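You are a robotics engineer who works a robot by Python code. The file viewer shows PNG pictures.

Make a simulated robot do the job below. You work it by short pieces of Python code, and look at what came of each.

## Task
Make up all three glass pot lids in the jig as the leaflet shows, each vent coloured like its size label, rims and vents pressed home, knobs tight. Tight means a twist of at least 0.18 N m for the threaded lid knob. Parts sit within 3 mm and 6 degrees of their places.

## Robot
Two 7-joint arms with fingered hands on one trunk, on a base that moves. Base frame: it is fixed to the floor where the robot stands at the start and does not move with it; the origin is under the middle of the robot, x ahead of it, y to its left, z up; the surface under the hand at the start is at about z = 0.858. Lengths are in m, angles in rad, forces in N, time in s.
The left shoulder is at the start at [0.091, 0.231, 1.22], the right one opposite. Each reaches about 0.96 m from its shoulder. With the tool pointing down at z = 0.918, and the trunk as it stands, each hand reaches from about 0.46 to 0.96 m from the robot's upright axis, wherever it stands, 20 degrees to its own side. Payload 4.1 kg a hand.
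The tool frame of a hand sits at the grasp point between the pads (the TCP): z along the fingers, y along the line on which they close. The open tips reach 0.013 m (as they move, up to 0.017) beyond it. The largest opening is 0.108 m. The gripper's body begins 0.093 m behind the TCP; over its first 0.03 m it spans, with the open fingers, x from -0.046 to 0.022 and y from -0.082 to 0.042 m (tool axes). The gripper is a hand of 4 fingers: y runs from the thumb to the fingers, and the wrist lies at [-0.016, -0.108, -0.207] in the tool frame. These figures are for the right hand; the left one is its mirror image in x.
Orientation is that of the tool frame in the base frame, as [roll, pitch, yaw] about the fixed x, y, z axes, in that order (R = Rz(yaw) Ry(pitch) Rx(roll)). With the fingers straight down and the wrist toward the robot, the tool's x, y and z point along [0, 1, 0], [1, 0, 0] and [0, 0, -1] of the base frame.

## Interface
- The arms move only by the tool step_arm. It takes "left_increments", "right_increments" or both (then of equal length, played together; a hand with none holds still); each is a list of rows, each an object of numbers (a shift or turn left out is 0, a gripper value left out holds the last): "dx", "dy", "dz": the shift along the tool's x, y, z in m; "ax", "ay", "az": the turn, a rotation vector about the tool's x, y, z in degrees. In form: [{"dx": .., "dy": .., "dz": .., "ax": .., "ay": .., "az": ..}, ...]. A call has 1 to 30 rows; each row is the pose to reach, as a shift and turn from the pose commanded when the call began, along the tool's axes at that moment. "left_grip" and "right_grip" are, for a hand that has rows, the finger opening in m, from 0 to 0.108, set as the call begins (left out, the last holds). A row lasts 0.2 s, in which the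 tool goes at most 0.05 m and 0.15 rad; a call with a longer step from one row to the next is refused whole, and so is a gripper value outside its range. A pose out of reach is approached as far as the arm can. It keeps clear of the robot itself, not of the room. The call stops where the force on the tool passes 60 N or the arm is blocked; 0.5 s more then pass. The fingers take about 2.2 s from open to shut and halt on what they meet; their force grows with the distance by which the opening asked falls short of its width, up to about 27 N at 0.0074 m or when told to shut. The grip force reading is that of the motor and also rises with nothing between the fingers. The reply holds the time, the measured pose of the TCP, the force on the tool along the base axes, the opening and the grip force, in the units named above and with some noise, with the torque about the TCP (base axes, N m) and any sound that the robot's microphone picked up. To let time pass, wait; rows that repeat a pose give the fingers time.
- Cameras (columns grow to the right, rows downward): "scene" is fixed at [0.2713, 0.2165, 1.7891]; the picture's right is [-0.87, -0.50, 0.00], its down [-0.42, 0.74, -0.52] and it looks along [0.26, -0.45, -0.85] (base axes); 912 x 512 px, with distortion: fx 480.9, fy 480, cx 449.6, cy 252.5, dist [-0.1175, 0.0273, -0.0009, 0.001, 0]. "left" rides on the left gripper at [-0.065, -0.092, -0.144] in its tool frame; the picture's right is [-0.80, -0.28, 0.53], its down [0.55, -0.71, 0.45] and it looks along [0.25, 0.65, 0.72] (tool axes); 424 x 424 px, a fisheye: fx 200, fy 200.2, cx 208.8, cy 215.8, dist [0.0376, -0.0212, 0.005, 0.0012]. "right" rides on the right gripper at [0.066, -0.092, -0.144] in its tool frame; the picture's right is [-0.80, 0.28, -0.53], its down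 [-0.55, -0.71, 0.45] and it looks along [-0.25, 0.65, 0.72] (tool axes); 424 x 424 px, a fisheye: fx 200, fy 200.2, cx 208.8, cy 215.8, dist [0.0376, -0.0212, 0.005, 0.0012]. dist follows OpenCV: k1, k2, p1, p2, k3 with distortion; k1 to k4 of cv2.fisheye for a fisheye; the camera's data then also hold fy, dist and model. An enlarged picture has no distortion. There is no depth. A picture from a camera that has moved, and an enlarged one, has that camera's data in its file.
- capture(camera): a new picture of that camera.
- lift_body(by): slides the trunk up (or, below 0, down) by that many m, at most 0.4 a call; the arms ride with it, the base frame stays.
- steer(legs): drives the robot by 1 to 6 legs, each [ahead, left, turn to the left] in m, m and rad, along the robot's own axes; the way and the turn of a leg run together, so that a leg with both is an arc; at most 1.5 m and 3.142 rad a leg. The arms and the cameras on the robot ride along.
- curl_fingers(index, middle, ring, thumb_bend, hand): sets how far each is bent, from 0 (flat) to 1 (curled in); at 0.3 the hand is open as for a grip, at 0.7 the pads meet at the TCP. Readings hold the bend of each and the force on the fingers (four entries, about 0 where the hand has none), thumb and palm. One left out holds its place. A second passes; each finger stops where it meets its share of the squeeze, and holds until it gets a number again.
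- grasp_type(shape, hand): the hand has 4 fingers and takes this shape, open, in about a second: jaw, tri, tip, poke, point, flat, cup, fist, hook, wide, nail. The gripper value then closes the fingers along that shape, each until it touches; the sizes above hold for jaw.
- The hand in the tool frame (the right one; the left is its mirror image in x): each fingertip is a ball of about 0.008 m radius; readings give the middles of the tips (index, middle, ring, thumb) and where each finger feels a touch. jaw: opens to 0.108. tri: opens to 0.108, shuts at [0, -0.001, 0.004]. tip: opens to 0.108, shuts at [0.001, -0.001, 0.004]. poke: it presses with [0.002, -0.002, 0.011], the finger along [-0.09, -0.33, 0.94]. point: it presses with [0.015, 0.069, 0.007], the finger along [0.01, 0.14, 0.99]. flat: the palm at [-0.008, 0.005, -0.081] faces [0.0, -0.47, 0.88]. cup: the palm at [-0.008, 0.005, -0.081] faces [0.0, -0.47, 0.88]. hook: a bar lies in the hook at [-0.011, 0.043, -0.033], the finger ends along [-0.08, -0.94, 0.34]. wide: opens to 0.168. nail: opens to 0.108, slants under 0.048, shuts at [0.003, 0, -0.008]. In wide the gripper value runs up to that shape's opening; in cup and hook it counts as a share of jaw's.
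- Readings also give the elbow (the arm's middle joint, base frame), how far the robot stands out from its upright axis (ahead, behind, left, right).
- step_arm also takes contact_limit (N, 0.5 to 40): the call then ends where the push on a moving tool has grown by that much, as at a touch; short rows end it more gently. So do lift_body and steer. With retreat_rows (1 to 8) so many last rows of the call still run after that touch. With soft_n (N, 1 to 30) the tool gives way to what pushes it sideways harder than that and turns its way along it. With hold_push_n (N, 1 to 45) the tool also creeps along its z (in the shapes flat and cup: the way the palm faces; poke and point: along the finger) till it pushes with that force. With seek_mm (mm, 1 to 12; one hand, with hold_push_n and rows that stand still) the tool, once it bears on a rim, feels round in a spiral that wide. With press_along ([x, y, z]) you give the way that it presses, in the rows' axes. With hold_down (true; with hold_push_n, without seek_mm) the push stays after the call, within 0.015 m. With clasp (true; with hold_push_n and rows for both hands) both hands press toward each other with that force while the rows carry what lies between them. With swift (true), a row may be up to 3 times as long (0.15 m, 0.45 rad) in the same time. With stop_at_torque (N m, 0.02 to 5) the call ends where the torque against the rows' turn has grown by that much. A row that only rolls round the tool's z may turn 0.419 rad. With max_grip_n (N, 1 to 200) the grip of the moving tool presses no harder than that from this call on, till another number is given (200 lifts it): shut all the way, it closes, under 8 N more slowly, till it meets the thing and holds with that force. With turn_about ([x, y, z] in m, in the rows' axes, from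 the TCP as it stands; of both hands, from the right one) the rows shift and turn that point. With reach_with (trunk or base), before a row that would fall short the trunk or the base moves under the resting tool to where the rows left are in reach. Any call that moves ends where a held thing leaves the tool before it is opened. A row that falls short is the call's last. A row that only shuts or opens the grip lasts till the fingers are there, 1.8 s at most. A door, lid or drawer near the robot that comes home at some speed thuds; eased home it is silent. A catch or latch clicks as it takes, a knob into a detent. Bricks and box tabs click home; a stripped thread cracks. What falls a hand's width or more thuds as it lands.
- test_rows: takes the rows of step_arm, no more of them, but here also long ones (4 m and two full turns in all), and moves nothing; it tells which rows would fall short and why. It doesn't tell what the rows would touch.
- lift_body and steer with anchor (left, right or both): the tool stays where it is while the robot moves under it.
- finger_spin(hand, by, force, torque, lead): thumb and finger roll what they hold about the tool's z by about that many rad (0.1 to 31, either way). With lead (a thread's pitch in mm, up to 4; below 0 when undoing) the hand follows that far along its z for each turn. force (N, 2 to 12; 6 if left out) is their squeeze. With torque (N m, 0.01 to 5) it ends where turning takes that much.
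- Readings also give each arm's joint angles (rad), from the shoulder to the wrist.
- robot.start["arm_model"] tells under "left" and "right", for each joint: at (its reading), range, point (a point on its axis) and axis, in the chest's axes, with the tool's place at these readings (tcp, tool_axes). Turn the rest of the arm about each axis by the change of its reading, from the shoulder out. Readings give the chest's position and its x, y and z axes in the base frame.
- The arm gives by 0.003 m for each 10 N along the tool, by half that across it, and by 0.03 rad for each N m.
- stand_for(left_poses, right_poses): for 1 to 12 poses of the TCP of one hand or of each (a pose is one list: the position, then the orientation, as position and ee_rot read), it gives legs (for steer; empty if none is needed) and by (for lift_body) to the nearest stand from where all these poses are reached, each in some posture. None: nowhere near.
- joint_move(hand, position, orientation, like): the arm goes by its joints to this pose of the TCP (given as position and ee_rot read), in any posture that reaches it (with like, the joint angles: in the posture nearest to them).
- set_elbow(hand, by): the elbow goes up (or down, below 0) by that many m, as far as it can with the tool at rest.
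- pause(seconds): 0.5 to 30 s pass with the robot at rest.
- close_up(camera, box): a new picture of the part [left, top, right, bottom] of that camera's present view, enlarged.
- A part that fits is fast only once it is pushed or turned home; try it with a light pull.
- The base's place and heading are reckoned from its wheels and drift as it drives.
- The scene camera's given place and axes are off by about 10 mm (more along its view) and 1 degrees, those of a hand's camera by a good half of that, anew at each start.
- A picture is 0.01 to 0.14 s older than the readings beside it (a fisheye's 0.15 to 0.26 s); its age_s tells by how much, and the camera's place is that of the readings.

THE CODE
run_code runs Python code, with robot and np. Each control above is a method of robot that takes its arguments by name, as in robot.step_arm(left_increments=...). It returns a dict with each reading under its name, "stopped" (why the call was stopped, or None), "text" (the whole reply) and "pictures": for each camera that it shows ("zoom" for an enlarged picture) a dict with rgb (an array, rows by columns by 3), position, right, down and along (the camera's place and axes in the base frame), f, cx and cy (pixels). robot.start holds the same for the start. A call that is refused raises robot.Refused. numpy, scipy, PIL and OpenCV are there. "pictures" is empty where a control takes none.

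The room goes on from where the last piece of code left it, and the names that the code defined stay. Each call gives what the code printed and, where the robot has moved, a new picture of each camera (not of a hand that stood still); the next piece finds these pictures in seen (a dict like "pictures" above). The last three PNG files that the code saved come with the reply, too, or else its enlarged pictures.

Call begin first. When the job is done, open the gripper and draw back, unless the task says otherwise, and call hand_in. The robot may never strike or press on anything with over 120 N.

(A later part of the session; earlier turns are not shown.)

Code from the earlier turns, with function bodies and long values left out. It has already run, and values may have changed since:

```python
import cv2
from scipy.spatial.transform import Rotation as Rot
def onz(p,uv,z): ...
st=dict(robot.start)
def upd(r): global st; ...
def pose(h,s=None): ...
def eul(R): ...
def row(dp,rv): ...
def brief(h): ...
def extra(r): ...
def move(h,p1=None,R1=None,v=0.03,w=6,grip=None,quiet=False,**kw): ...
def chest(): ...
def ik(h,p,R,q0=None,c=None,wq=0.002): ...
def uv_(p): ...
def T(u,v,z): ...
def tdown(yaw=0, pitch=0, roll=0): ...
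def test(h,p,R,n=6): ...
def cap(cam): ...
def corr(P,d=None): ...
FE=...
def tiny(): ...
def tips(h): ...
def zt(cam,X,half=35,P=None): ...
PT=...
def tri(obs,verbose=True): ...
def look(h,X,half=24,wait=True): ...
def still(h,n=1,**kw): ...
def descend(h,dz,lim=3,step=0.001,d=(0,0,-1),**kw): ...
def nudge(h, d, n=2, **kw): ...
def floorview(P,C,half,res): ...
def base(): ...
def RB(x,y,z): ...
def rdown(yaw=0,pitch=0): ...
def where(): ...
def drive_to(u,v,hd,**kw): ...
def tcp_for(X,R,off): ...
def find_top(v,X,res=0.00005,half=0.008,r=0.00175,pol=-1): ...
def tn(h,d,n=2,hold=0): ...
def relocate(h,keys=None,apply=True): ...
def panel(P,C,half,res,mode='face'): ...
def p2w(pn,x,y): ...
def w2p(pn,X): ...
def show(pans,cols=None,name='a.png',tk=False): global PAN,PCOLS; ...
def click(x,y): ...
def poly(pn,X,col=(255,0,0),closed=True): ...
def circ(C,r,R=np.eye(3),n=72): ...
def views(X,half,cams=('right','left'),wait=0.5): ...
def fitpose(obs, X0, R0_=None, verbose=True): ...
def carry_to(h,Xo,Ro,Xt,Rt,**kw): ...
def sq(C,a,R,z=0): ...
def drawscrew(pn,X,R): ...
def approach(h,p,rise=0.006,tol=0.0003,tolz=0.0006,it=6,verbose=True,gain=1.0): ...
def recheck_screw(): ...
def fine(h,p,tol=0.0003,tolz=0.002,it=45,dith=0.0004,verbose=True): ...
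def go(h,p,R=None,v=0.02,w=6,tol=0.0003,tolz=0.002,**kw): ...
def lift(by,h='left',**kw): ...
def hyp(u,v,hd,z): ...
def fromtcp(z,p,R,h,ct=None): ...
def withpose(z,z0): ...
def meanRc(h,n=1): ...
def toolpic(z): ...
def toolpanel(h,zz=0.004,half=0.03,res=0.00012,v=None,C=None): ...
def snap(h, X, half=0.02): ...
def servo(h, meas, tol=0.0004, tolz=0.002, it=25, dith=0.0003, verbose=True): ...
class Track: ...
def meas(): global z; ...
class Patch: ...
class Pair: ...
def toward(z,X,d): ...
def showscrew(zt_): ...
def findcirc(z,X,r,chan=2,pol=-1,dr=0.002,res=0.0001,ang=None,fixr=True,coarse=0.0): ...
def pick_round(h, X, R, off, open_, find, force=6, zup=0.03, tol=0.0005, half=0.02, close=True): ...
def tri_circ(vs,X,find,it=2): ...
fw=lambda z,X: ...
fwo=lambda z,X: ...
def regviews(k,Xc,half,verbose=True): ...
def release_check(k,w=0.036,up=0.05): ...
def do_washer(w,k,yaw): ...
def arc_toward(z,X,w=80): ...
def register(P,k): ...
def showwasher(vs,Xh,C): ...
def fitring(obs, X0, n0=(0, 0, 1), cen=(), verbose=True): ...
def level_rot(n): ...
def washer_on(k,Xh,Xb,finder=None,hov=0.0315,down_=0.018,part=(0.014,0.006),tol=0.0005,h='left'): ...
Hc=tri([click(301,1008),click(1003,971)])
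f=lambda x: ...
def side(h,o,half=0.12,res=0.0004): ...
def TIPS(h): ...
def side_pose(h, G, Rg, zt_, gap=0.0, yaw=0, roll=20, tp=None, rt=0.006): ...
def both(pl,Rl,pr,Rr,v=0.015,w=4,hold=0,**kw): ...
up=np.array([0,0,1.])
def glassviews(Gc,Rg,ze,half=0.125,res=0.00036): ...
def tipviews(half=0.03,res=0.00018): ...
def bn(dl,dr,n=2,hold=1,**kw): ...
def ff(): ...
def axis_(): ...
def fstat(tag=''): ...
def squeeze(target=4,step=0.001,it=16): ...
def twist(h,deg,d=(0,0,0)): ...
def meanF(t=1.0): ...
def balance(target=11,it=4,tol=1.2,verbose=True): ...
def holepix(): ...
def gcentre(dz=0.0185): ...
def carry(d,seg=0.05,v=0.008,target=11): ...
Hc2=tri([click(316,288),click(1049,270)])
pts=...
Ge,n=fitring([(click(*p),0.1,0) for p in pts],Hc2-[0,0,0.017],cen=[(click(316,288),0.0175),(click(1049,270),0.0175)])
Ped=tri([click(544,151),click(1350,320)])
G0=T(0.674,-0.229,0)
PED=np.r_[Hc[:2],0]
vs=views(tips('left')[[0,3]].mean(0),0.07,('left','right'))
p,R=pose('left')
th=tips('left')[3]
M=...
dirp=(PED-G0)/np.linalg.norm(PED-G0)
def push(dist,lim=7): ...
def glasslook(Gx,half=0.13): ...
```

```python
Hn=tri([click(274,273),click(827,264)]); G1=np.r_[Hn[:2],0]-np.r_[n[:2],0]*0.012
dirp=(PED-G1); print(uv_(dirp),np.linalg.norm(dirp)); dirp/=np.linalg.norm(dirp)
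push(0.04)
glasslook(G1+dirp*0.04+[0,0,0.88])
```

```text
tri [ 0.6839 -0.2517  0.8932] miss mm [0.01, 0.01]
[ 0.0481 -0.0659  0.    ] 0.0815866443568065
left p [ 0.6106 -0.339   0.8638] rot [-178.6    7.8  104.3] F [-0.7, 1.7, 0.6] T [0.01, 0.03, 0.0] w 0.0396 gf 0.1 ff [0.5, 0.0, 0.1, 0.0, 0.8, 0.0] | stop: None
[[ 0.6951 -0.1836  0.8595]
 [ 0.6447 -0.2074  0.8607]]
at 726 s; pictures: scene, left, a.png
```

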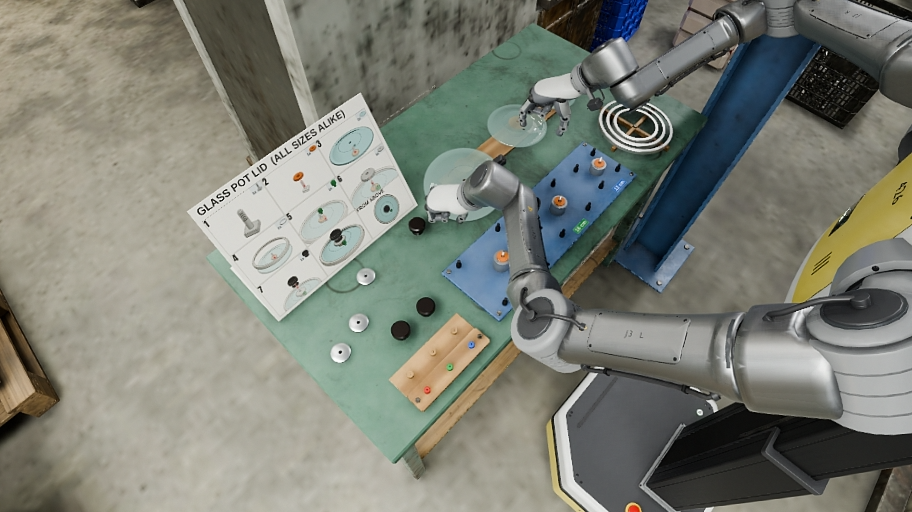

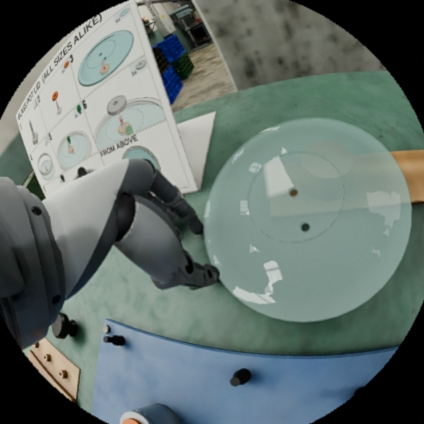

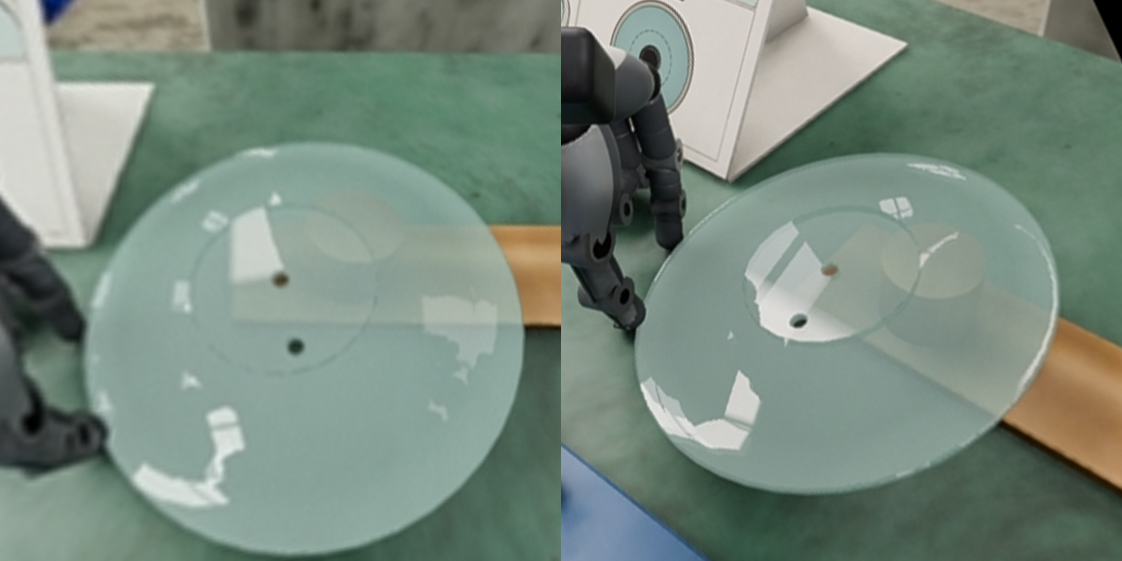

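```python
Hn=tri([click(280,280),click(829,270)]); G1=np.r_[Hn[:2],0]-np.r_[n[:2],0]*0.010
dirp=(PED-G1); L_=np.linalg.norm(dirp); print(uv_(dirp),L_); dirp/=L_
push(L_-0.011)
upd(robot.pause(seconds=1)); print(st['text'][-120:] if 'sound' in st['text'] else '')
glasslook(G1+dirp*0.03+[0,0,0.88])
```

```text
tri [ 0.6989 -0.2868  0.8939] miss mm [0.67, 0.67]
[ 0.0333 -0.0312  0.    ] 0.045643232837311934
left p [ 0.6325 -0.3669  0.8632] rot [-178.6    7.7  104.1] F [-1.0, 1.9, 1.5] T [0.02, 0.02, -0.08] w 0.0405 gf 0.1 ff [0.4, 0.0, 0.0, 0.1, 2.7, 0.0] | stop: None
[[ 0.7226 -0.2061  0.8589]
 [ 0.6713 -0.2303  0.8609]]
at 732 s; pictures: scene, left, a.png
```

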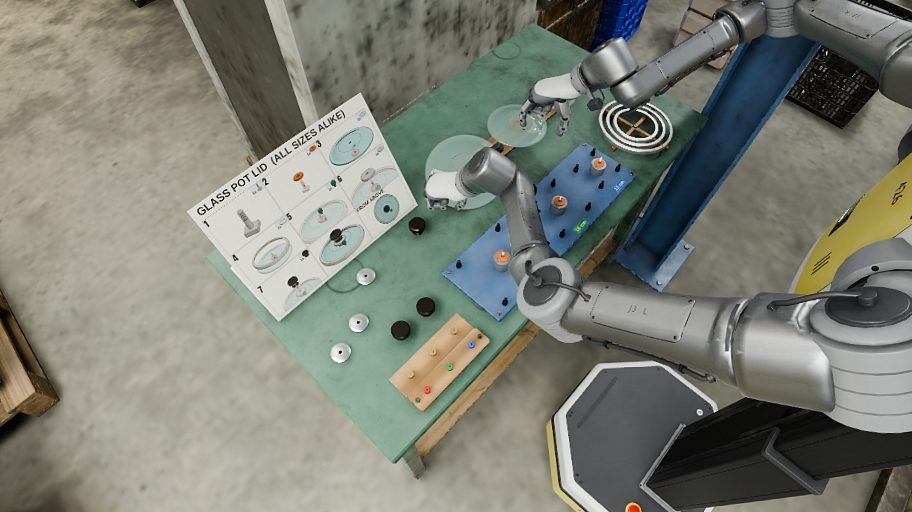

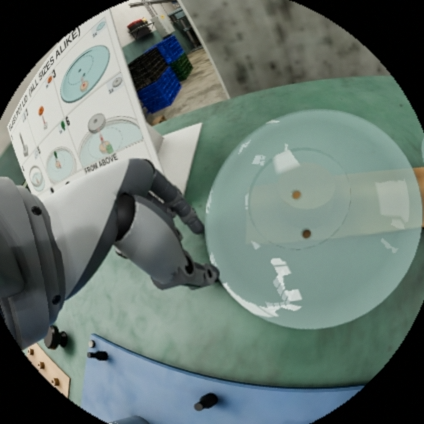

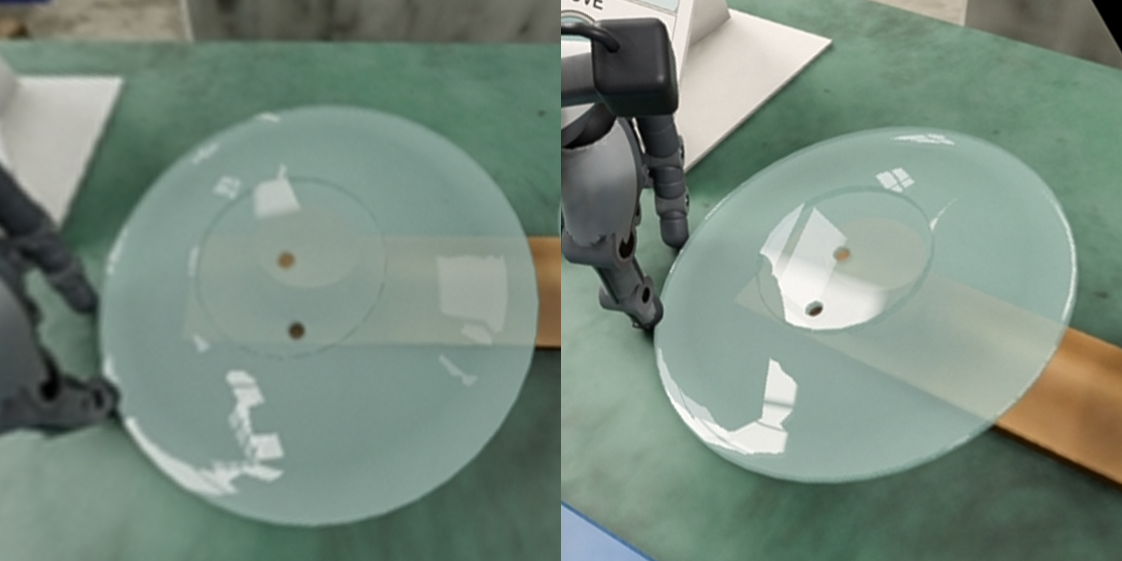

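```python
Hn=tri([click(286,260),click(842,254)]); print(uv_(Hn-PED))
p,R=pose('left'); dp=R.T@(np.array([0,0,0.026])-dirp*0.003); n_=26
r=upd(robot.step_arm(left_increments=[row(dp*(i+1)/n_,[0,0,0]) for i in range(n_)],contact_limit=6)); brief('left'); extra(r)
upd(robot.pause(seconds=1))
glasslook(PED+[0,0,0.88])
```

```text
tri [ 0.7178 -0.3122  0.9013] miss mm [0.28, 0.28]
[-0.0152  0.0082  0.9013]
left p [ 0.6297 -0.3644  0.8894] rot [-178.6    7.7  104.3] F [0.7, 0.0, -0.3] T [-0.01, 0.03, 0.03] w 0.0413 gf 0.0 ff [0.0, 0.1, 0.0, 0.0, 0.0, 0.1] | stop: None
at 740 s; pictures: scene, left, a.png
```

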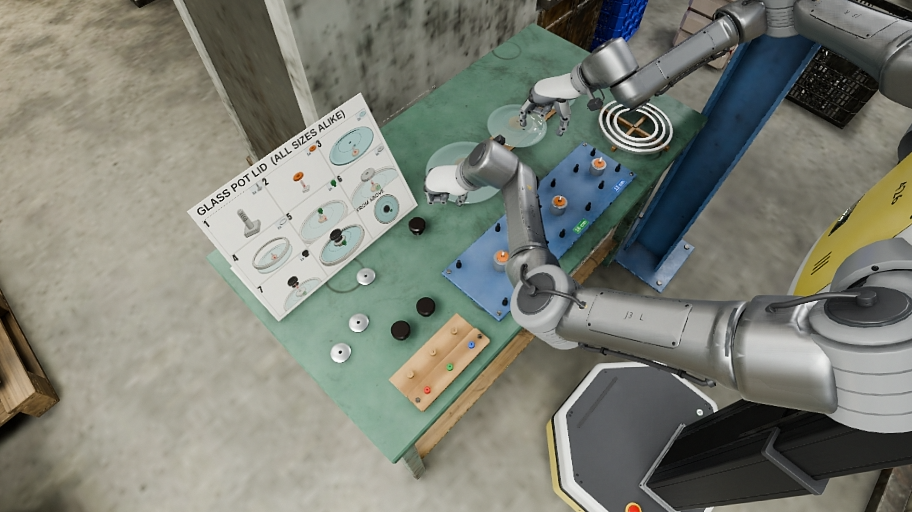

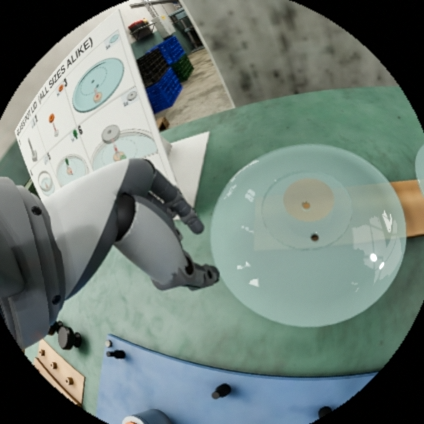

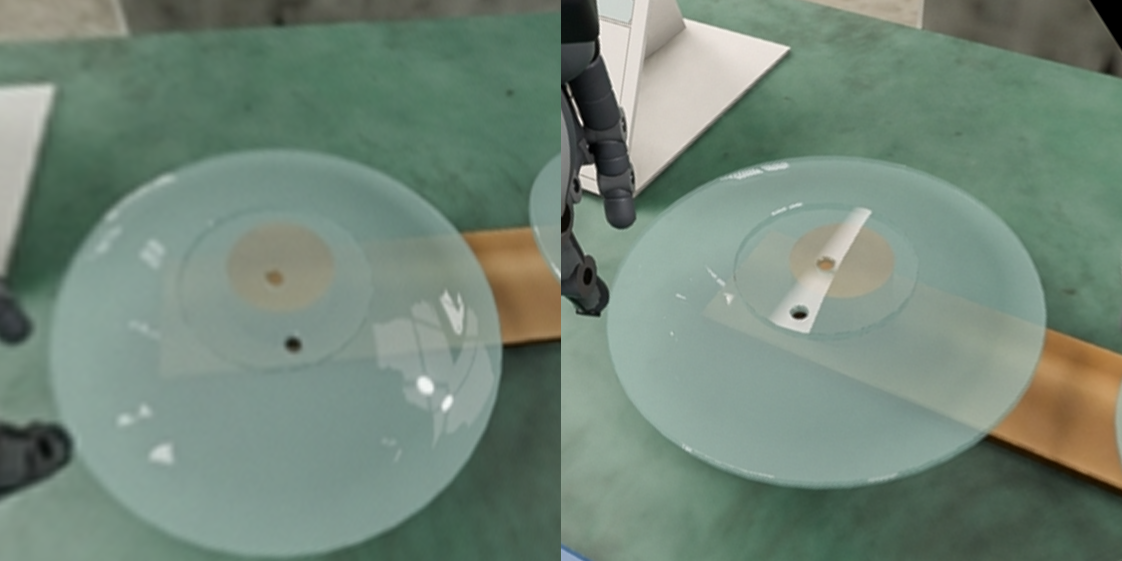

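```python
Hn=tri([click(274,278),click(826,264)]); G=np.r_[Hn[:2],0]
move('left',pose('left')[0]+T(-0.02,0.01,0.07),quiet=True)
still('left',5,grip=0.07); print(TIPS('left'),TIPS('right'),st['chest position'])
cz=chest()
for yw,rl in [(40,35),(30,35),(0,35)]:
  print('yaw',yw)
  for name,GG,Rg,zz in (('g20',G,0.1,0.869),('P20',FE['P20'],0.1,0.875),('g16',PT['g16'],0.08,0.869),('P16',FE['P16'],0.08,0.875),('g12',PT['g12'],0.06,0.869),('P12',FE['P12'],0.06,0.875)):
    out=name
    for h in ('left','right'):
        p,R=side_pose(h,GG,Rg,zz,0,yw,rl,rt=0.002); q,e,pts=ik(h,p,R,c=(cz[0]-[0,0,0.06],cz[1])); out+=f' | {q.round(1)} {e:.3f} elb z {pts[3][2]:.2f} wr z {min(pts[4:,2]):.2f}'
    print(out)
tiny()
```

```text
tri [ 0.7244 -0.3169  0.8962] miss mm [0.46, 0.46]
[[ 0.0008  0.0419  0.0046]
 [ 0.0052 -0.043   0.0032]] [[-0.0001  0.0427  0.0044]
 [-0.0035 -0.0423  0.0027]] [-0.1283, -0.2799, 1.4007]
yaw 40
g20 | [ 0.6  0.2 -0.8  1.3 -0.2 -1.1  2. ] 0.000 elb z 1.03 wr z 1.00 | [ 1.1  0.2 -0.6  0.4  1.6 -0.9 -0.5] 0.078 elb z 1.20 wr z 1.03
P20 | [-0.1  0.5 -0.7  2.1 -0.4 -1.2  1.9] 0.000 elb z 1.00 wr z 0.98 | [ 0.9  0.5 -1.3  1.4  1.4 -0.5  0.4] 0.000 elb z 1.16 wr z 1.00
g16 | [ 0.9 -0.2 -1.1  0.6 -0.1 -1.   2.4] 0.000 elb z 1.12 wr z 1.00 | [ 1.   0.5 -0.4  0.4  1.6 -1.1 -0.7] 0.091 elb z 1.21 wr z 1.04
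P16 | [ 0.3  0.2 -1.1  1.8 -0.5 -1.5  2.2] 0.000 elb z 0.98 wr z 0.96 | [ 0.7  0.8 -0.9  1.5  1.7 -0.7 -0. ] 0.000 elb z 1.15 wr z 1.00
g12 | [ 1.3 -0.4 -2.2  0.5  1.  -0.8  2.8] 0.094 elb z 1.20 wr z 1.03 | [ 1.1  0.7 -2.6  0.3  0.8  1.1  1.8] 0.121 elb z 1.21 wr z 1.05
P12 | [ 0.5 -0.2 -1.3  1.3 -0.4 -1.5  2.4] 0.000 elb z 1.02 wr z 0.99 | [ 1.2  1.  -2.2  1.3  0.4  0.7  1.6] 0.000 elb z 1.29 wr z 1.00
yaw 30
g20 | [ 0.6  0.3 -0.8  1.3 -0.1 -0.9  1.8] 0.000 elb z 1.04 wr z 1.00 | [ 1.1  0.2 -0.6  0.4  1.6 -0.9 -0.4] 0.047 elb z 1.19 wr z 1.02
P20 | [-0.1  0.6 -0.7  2.1 -0.2 -1.   1.7] 0.000 elb z 1.01 wr z 0.99 | [ 1.   0.6 -1.5  1.6  0.8 -0.3  1.2] 0.000 elb z 1.17 wr z 1.00
g16 | [ 0.9 -0.1 -1.1  0.7 -0.1 -0.9  2.2] 0.000 elb z 1.11 wr z 1.00 | [ 1.1  0.5 -2.6  0.3  0.9  0.9  1.9] 0.067 elb z 1.20 wr z 1.02
P16 | [ 0.3  0.3 -1.1  1.8 -0.4 -1.3  2. ] 0.000 elb z 0.98 wr z 0.97 | [ 0.8  0.9 -1.3  1.7  1.5 -0.4  0.4] 0.000 elb z 1.20 wr z 1.00
g12 | [ 1.3 -0.4 -2.4  0.4  1.  -0.6  2.7] 0.082 elb z 1.20 wr z 1.03 | [ 1.1  0.7 -2.6  0.3  0.9  1.   1.8] 0.098 elb z 1.20 wr z 1.04
P12 | [ 0.5 -0.1 -1.2  1.3 -0.4 -1.4  2.2] 0.000 elb z 1.01 wr z 0.99 | [ 1.1  1.1 -2.1  1.4  0.5  0.5  1.5] 0.000 elb z 1.29 wr z 1.00
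yaw 0
g20 | [ 0.8  0.4 -0.8  1.1  0.8 -0.6  1. ] 0.000 elb z 1.10 wr z 1.00 | [ 1.   0.6 -1.4  1.1  0.9 -0.3  1.3] 0.000 elb z 1.17 wr z 1.00
P20 | [ 0.2  0.9 -0.8  1.9  0.4 -0.6  1.4] 0.000 elb z 1.11 wr z 1.01 | [ 0.6  0.5 -1.2  1.8  0.  -0.8  1.8] 0.000 elb z 1.06 wr z 1.00
g16 | [ 1.1 -0.1 -1.1  0.4  0.7 -0.4  1.2] 0.000 elb z 1.16 wr z 1.00 | [ 1.1  0.7 -2.1  0.8  0.8  0.4  1.9] 0.000 elb z 1.23 wr z 1.00
P16 | [ 0.4  0.4 -1.   1.8  0.1 -0.9  1.5] 0.000 elb z 1.01 wr z 1.00 | [ 0.4  0.9 -1.1  1.9  0.2 -0.6  1.6] 0.000 elb z 1.12 wr z 1.00
g12 | [ 1.3 -0.4 -2.6  0.3  1.3 -0.2  2.3] 0.083 elb z 1.19 wr z 1.03 | [ 1.   0.7 -2.6  0.4  1.1  0.8  2. ] 0.021 elb z 1.19 wr z 1.01
P12 | [ 0.5  0.  -1.1  1.5 -0.1 -1.   1.7] 0.000 elb z 1.02 wr z 0.99 | [ 0.3  1.2 -1.   1.8  0.5 -0.2  1.5] 0.000 elb z 1.19 wr z 1.00
at 743 s; pictures: scene, left, t.png
```

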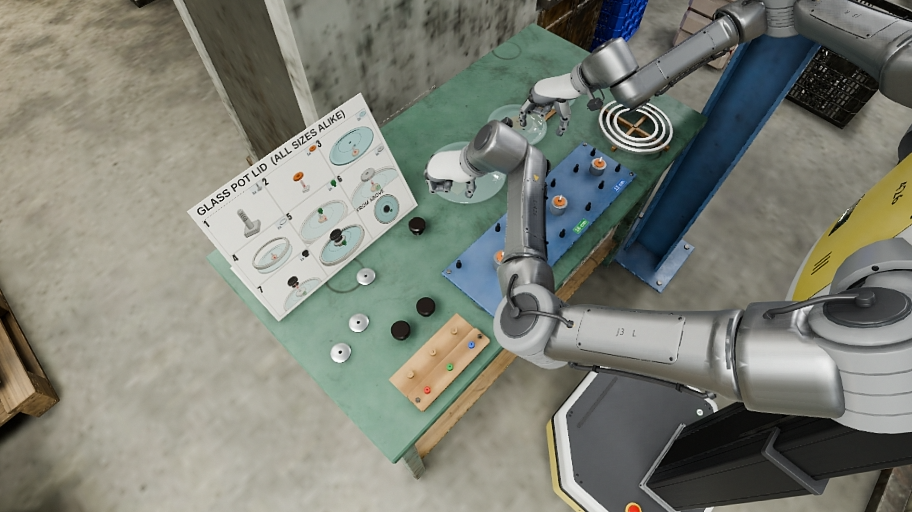

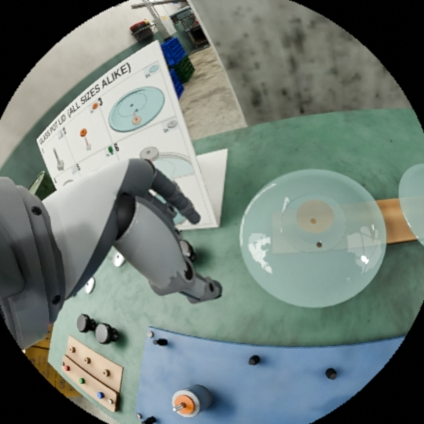

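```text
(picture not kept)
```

```python
lift(-0.07)
move('left',T(0.62,-0.12,0.99),tdown(-10,0),quiet=True)
upd(robot.curl_fingers(middle=1,ring=1,hand='right')); upd(robot.pause(seconds=1)); print(st['right_fingertips'],st['right_bend'],st['right_shape'])
move('right',T(0.62,-0.42,0.97),tdown(0,0,30),quiet=True)
move('left',T(0.60,-0.15,0.95),tdown(-50,40),quiet=True)
p,R=pose('right'); Cc=tips('right')[[0,3]].mean(0)
v=look('left',Cc+[0,0,0.03],60); print(uv_(corr(v)['position']),uv_(tips('right')))
pn=panel(v,Cc+T(0,-0.03,0.03),0.08,0.0002,'elev')
for t in tips('right'): cv2.drawMarker(pn['im'],tuple(int(round(x)) for x in w2p(pn,t)[0]),(0,255,0),cv2.MARKER_CROSS,7,1)
show([pn],tk=True)
```

```text
lift -0.07 -> [  0.3  -0.2 -69.7] F [-0.5, -0.7, -0.2] ff [0.1, 0.1, 0.1, 0.0, 0.1, 0.0] 
[[-0.0001, 0.0427, 0.0044], [-0.0095, -0.0069, -0.0604], [-0.0267, -0.011, -0.0676], [-0.0043, -0.0429, 0.0038]] [0.44, 1.0, 1.0, 0.44] fingers
[ 0.4317 -0.06    0.995 ] [[ 0.6629 -0.4155  0.9671]
 [ 0.6124 -0.4572  1.0197]
 [ 0.6093 -0.4745  1.0162]
 [ 0.5773 -0.4196  0.9654]]
at 754 s; pictures: scene, right, left, a.png
```

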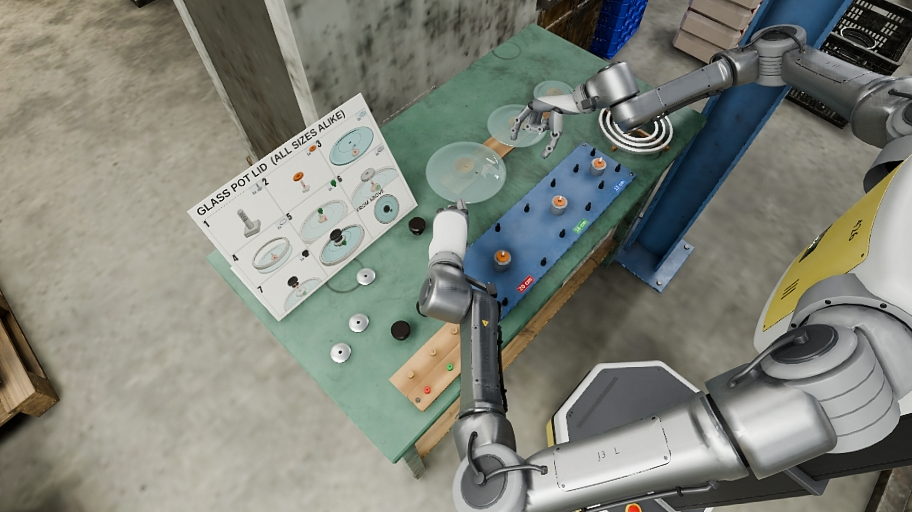

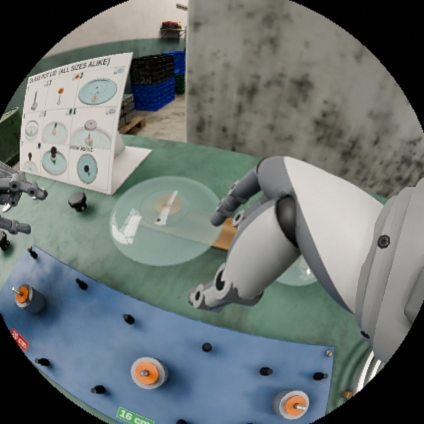

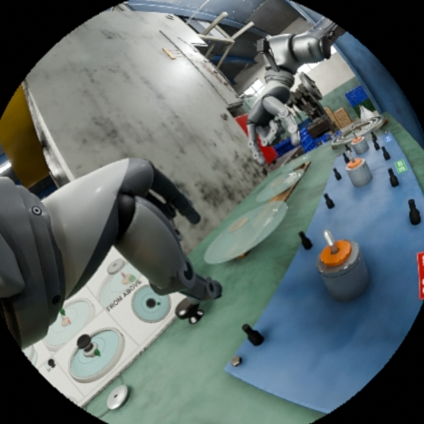

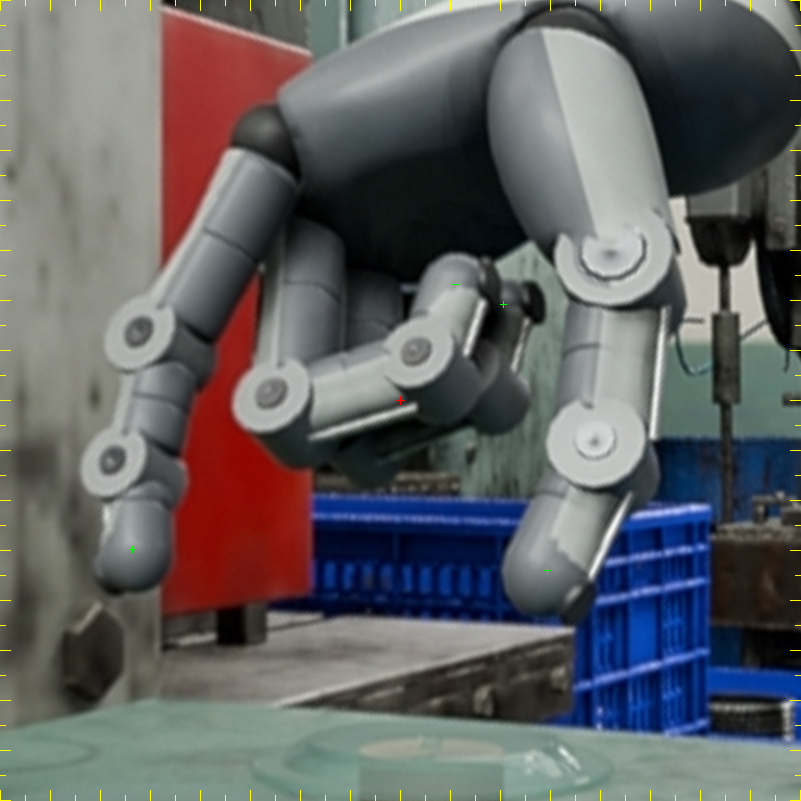

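```python
move('left',T(0.62,-0.14,0.99),tdown(-5,0),quiet=True)
upd(robot.grasp_type(shape='tip',hand='right')); still('right',6,grip=0.07); print(TIPS('right'))
YW=12; RL=22; ZTIP=0.870
def pairposes(G,Rg,z,gap,dL=(0,0,0),dR=(0,0,0),rt=0.004):
    return side_pose('left',G+np.array(dL),Rg,z+dL[2],gap,YW,RL,rt=rt),side_pose('right',G+np.array(dR),Rg,z+dR[2],gap,YW,RL,rt=rt)
dR=T(0.001,0.002,0.0)
PL,PRr=pairposes(G,0.1,ZTIP,0.011,dR=dR)
test('left',*PL); test('right',*PRr)
move('right',PRr[0]+0.07*up,PRr[1],quiet=True); move('left',PL[0]+0.07*up,PL[1],quiet=True)
r=both(PL[0]+0.02*up,PL[1],PRr[0]+0.02*up,PRr[1],v=0.008,contact_limit=4)
r=both(*PL,*PRr,v=0.004,hold=1,contact_limit=3); upd(robot.pause(seconds=0.5))
for h in ('left','right'): print(h,uv_(tips(h)[[0,3]]),st[h+'_finger forces'])
tipviews(0.035,0.00021)
```

```text
[[-0.0001  0.0426  0.0048]
 [-0.0047 -0.0427  0.0028]]
[ 0.7033 -0.2144  0.8747] every row is in reach | q [ 0.69  0.33 -0.76  1.25  0.26 -0.94  1.28] 0.0 elb [0.28 0.01 1.06]
[ 0.7474 -0.4176  0.8744] every row is in reach | q [ 1.05  0.5  -1.29  0.95  1.24 -0.47  0.67] 0.0001 elb [ 0.35 -0.63  1.18]
left [[ 0.7439 -0.2033  0.8697]
 [ 0.6607 -0.2207  0.8694]] [0.1, 0.0, 0.0, 0.1, 0.1, 0.0]
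right [[ 0.7912 -0.4091  0.8696]
 [ 0.7052 -0.4267  0.8676]] [0.0, 0.0, 0.0, 0.0, 0.1, 0.0]
at 771 s; pictures: scene, right, left, a.png
```

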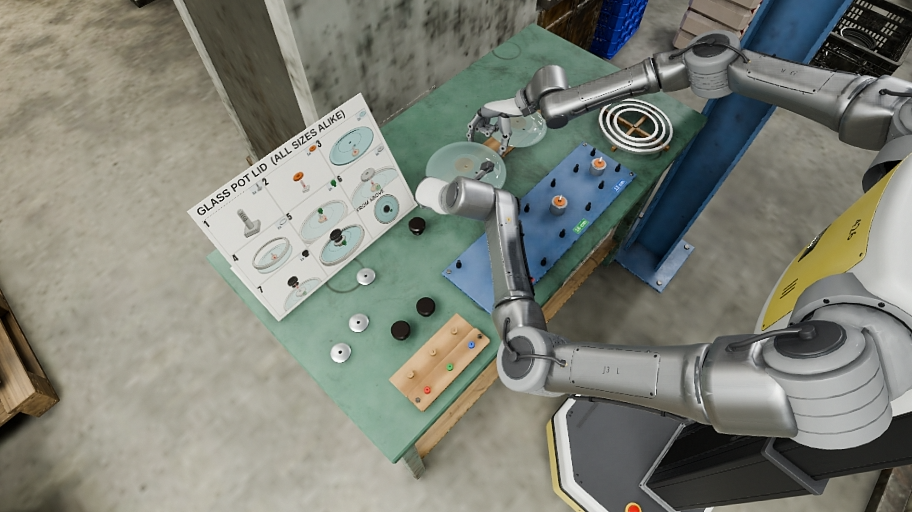

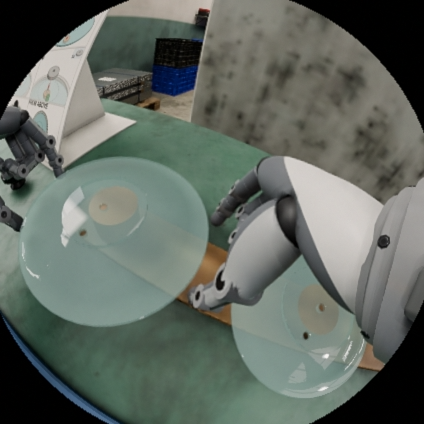

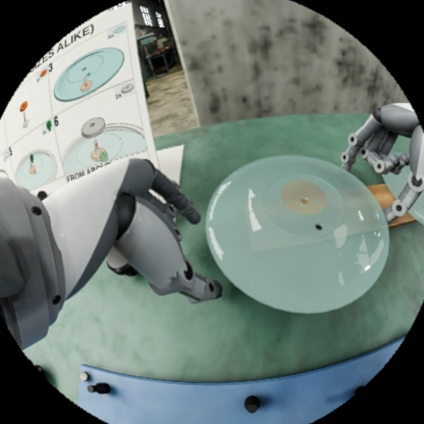

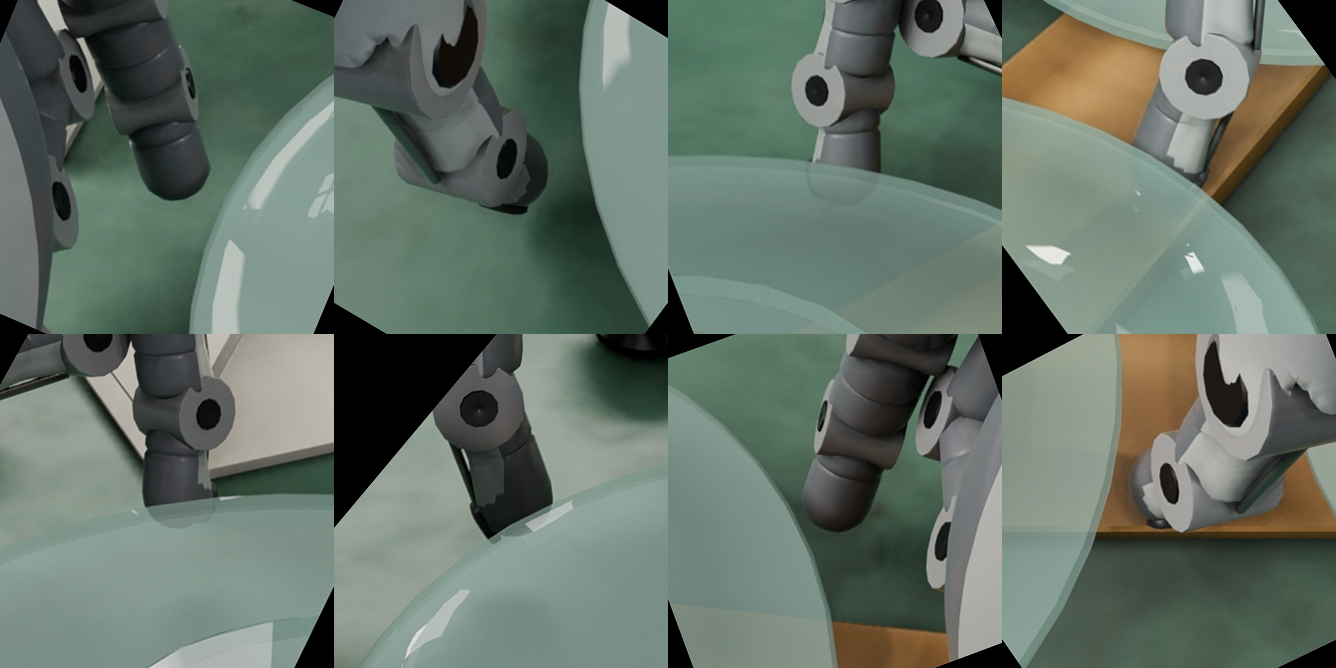

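```python
a,d=axis_(); a[2]=0
bn(-a*0.006,a*0.003,3,1); fstat()
squeeze(3.5,0.001)
balance(8.5)
lift(0.005); balance(8.5,it=2)
def crossviews(half=0.022,res=0.00017):
    pans=[]; upd(robot.pause(seconds=0.5))
    for cam,h in (('right','left'),('left','right')):
        P=cap(cam)
        for t in tips(h)[[0,3]]:
            t=t+[0,0,0.006]; z=zt(cam,t,max(14,200*half*1.1/np.linalg.norm(t-P['position'])),P); pans.append(panel(z,t,half,res))
    return pans
c1=crossviews()
for i in range(3):
    bn(T(0.012,0,0),T(0.012,0,0),4,0); bn(T(-0.012,0,0),T(-0.012,0,0),4,0); upd(robot.pause(seconds=6)); balance(8.5,it=1)
c2=crossviews(); show(c1+c2,4)
```

```text
sep 202.9 ff [0.1 0.1 0.  0. ] FL [ 0.2  0.2 -0.3] FR [ 0.1 -0.5 -0.3] z [0.8699 0.8698 0.8688 0.8668]
0 sep 202.3 ff [0. 0. 0. 0.] FL [-0.1 -0.1  0.4] FR [-0.1  0.3  0.3] z [0.8714 0.8713 0.8697 0.8677]
1 sep 198.4 ff [0.1 0.  0.  0. ] FL [ 0.1 -0.4 -0.1] FR [ 0.2 -0.1  0.3] z [0.8702 0.8701 0.8695 0.8675]
2 sep 196.6 ff [0. 0. 0. 0.] FL [-0.  -0.2  0.1] FR [ 0.3 -0.3 -0.2] z [0.8691 0.869  0.8699 0.8679]
3 sep 197.3 ff [0. 0. 0. 0.] FL [ 0.1 -0.3  0.2] FR [-0.   0.  -0.5] z [0.8698 0.8697 0.8685 0.8665]
4 sep 195.7 ff [0.  0.  0.  0.4] FL [ 0.4 -0.1  0.1] FR [ 0.  -0.3 -0.3] z [0.8696 0.8695 0.8694 0.8674]
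5 sep 192.9 ff [0.1 0.6 0.1 1. ] FL [-0.3  0.6 -0.4] FR [ 0.4 -0.8  0.3] z [0.8688 0.8687 0.8692 0.8672]
6 sep 190.8 ff [0.1 1.5 0.3 1.7] FL [-0.1  2.2 -0.3] FR [ 0.4 -2.6 -0.3] z [0.8695 0.8712 0.8697 0.8687]
7 sep 188.7 ff [2.1 2.9 1.6 2.2] FL [-0.9  4.3 -0.3] FR [ 0.7 -4.  -0.2] z [0.8702 0.8704 0.8702 0.8691]
8 sep 188.2 ff [1.5 2.7 1.2 3.3] FL [-0.9  4.8  0. ] FR [ 1.2 -4.6 -0.1] z [0.869  0.8692 0.8688 0.8686]
9 sep 189.1 ff [2.  4.3 1.8 4.4] FL [-1.3  6.9 -0.1] FR [ 1.5 -6.4 -0. ] z [0.8691 0.8684 0.8693 0.869 ]
10 sep 188.8 ff [2.1 4.7 2.1 4.9] FL [-1.   7.2  0.2] FR [ 2.  -7.1  0. ] z [0.869  0.8685 0.8693 0.869 ]
11 sep 189.0 ff [2.7 6.2 2.8 6.2] FL [-1.9  9.4  0. ] FR [ 1.7 -9.  -0.1] z [0.8689 0.8684 0.8692 0.8688]
  axial 9.8 lateral -0.1 weight L 0.1 R -0.1 ff [2.7 6.3 2.7 6. ] z [0.8689 0.8685 0.8692 0.8688]
lift 0.005 -> [ 1.7 -2.2  3.9] F [0.8, 10.8, -1.4] ff [2.6, 0.0, 0.0, 0.0, 6.6, 0.0] 
  axial 9.4 lateral 0.0 weight L 1.5 R 1.6 ff [2.7 6.1 2.8 6. ] z [0.8744 0.874  0.8754 0.8752]
  axial 9.2 lateral 0.1 weight L 1.4 R 1.6 ff [2.7 5.9 3.2 5.3] z [0.8739 0.8733 0.8726 0.872 ]
  axial 8.8 lateral -0.2 weight L 1.2 R 1.4 ff [3.2 5.3 2.9 5.5] z [0.8752 0.8742 0.8738 0.8728]
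  axial 7.0 lateral 0.2 weight L 1.7 R 1.8 ff [2.4 4.6 2.8 4. ] z [0.8726 0.8727 0.8734 0.8731]
at 813 s; pictures: scene, right, left, a.png
```

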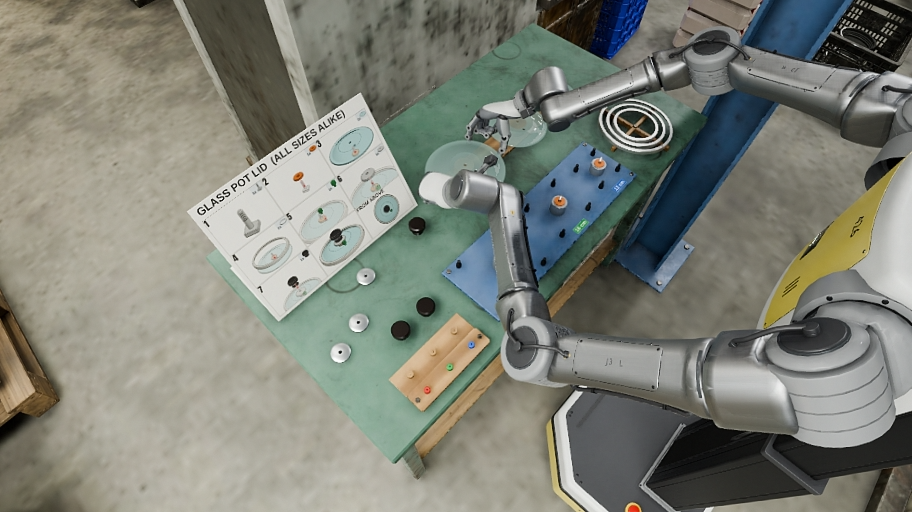

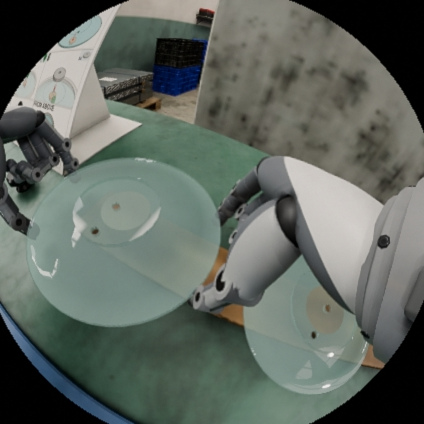

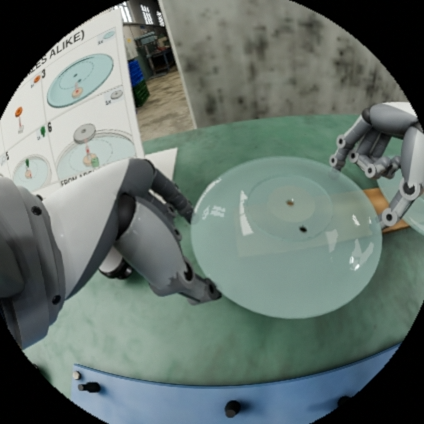

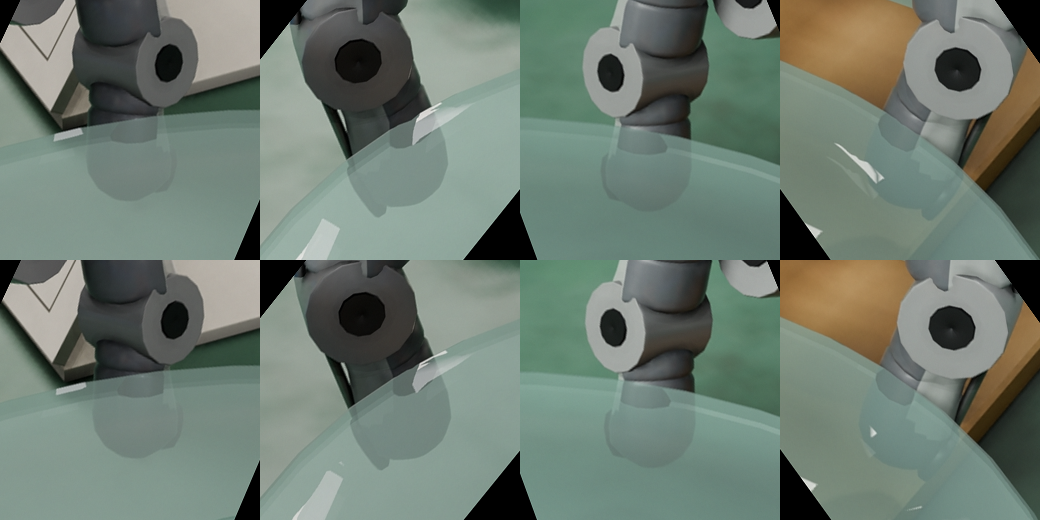

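```python
balance(9.5,it=3)
lift(0.047); balance(9.5,it=2)
def carry(d,seg=0.03,v=0.003,target=9.5):
    d=np.array(d,float); n=int(np.ceil(np.linalg.norm(d)/seg))
    for i in range(n):
        r=bn(d/n,d/n,max(2,int(np.ceil(np.linalg.norm(d/n)/v))),0); extra(r)
        if r['stopped']: return r
        print(i,ff(),end='')
        assert ff().min()>0.8,'grip fading'
        balance(target,it=3,tol=1.0,verbose=False); print(' ->',ff(),np.r_[tips('left')[[0,3],2],tips('right')[[0,3],2]].round(4))
g=gcentre(0.027); d=FE['P20']-g; d[2]=0; print(uv_(g))
carry(d*0.5)
c2=crossviews(); show(c2,4)
```

```text
axial 6.9 lateral -0.0 weight L 1.4 R 1.6 ff [2.4 4.6 2.9 4.1] z [0.8726 0.8727 0.8734 0.8731]
  axial 8.7 lateral 0.5 weight L 1.5 R 1.7 ff [2.8 5.5 3.4 4.7] z [0.8722 0.8725 0.8733 0.873 ]
lift 0.047 -> [ 1.6  0.9 46.8] F [-0.3, 8.9, -1.8] ff [2.8, 0.0, 0.0, 0.0, 5.5, 0.0] 
  axial 8.2 lateral 0.4 weight L 1.4 R 1.2 ff [2.7 5.6 3.8 4.6] z [0.9192 0.9193 0.9199 0.9196]
[ 0.7254 -0.3172  0.9465]
0 [3.3 5.7 3.9 5. ] -> [3.3 5.5 3.6 5.1] [0.9205 0.9206 0.9193 0.919 ]
1 [3.  5.5 4.  4.7] -> [3.5 5.4 4.1 4.7] [0.9198 0.9199 0.9212 0.921 ]
2 [2.8 6.1 4.8 4. ] -> [4.  7.2 5.  4.3] [0.9206 0.9206 0.9208 0.9205]
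3 [3.8 4.5 4.1 4. ] -> [4.2 5.1 4.2 3.9] [0.9186 0.9199 0.9201 0.9198]
4 [3.6 4.7 4.3 3.8] -> [3.3 4.8 4.7 4.3] [0.9199 0.9192 0.9204 0.92  ]
at 836 s; pictures: scene, right, left, a.png
```

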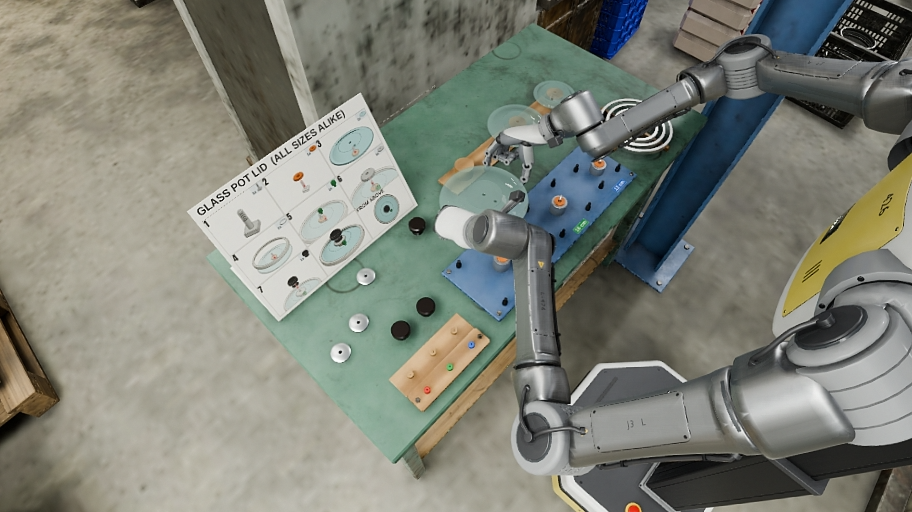

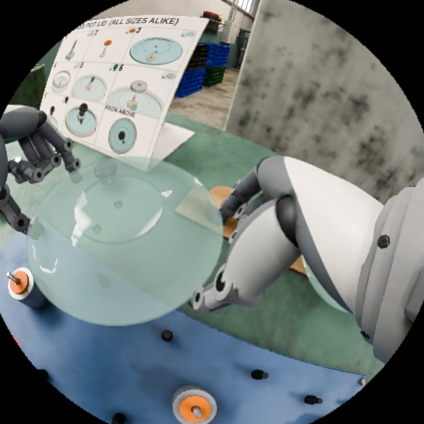

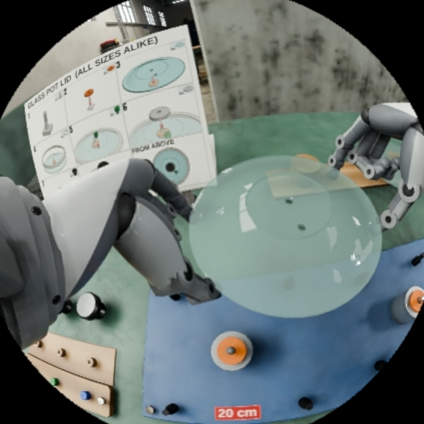

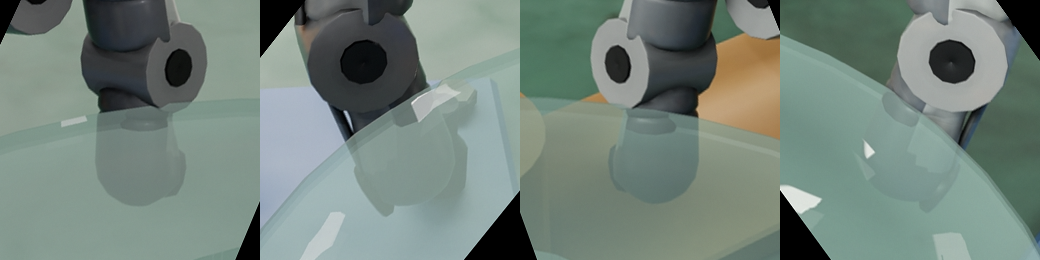

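```python
g=gcentre(0.029); d=FE['P20']-g; d[2]=0
carry(d,target=8.5)
k='P20'; C=FE[k]; print(uv_(gcentre(0.029)-C),st['left_joint angles'],st['right_joint angles'])
vs=views(C+[0,0,0.03],0.045,('left','right'))
show([panel(v,C+[0,0,0.03],0.04,0.00012) for v in vs])
```

```text
0 [4.  6.  5.3 5. ] -> [3.7 6.  5.5 4.8] [0.9199 0.9202 0.9201 0.9196]
1 [3.9 5.7 5.5 4.8] -> [3.1 5.2 5.1 3.5] [0.9198 0.92   0.9213 0.9208]
2 [4.1 4.8 4.8 4.5] -> [4.1 4.6 4.8 4.3] [0.9205 0.9207 0.9213 0.9207]
3 [3.  4.4 4.8 2.9] -> [3.  4.4 4.7 2.9] [0.9198 0.9196 0.9202 0.9197]
4 [2.8 3.6 4.3 2.2] -> [3.7 4.2 4.7 3.4] [0.9207 0.921  0.9214 0.9207]
[0.0017 0.0005 0.0556] [0.122, 0.7, -0.681, 2.053, 0.12, -1.082, 1.365] [0.791, 0.56, -1.388, 1.778, 0.218, -0.913, 1.674]
at 854 s; pictures: scene, right, left, a.png
```

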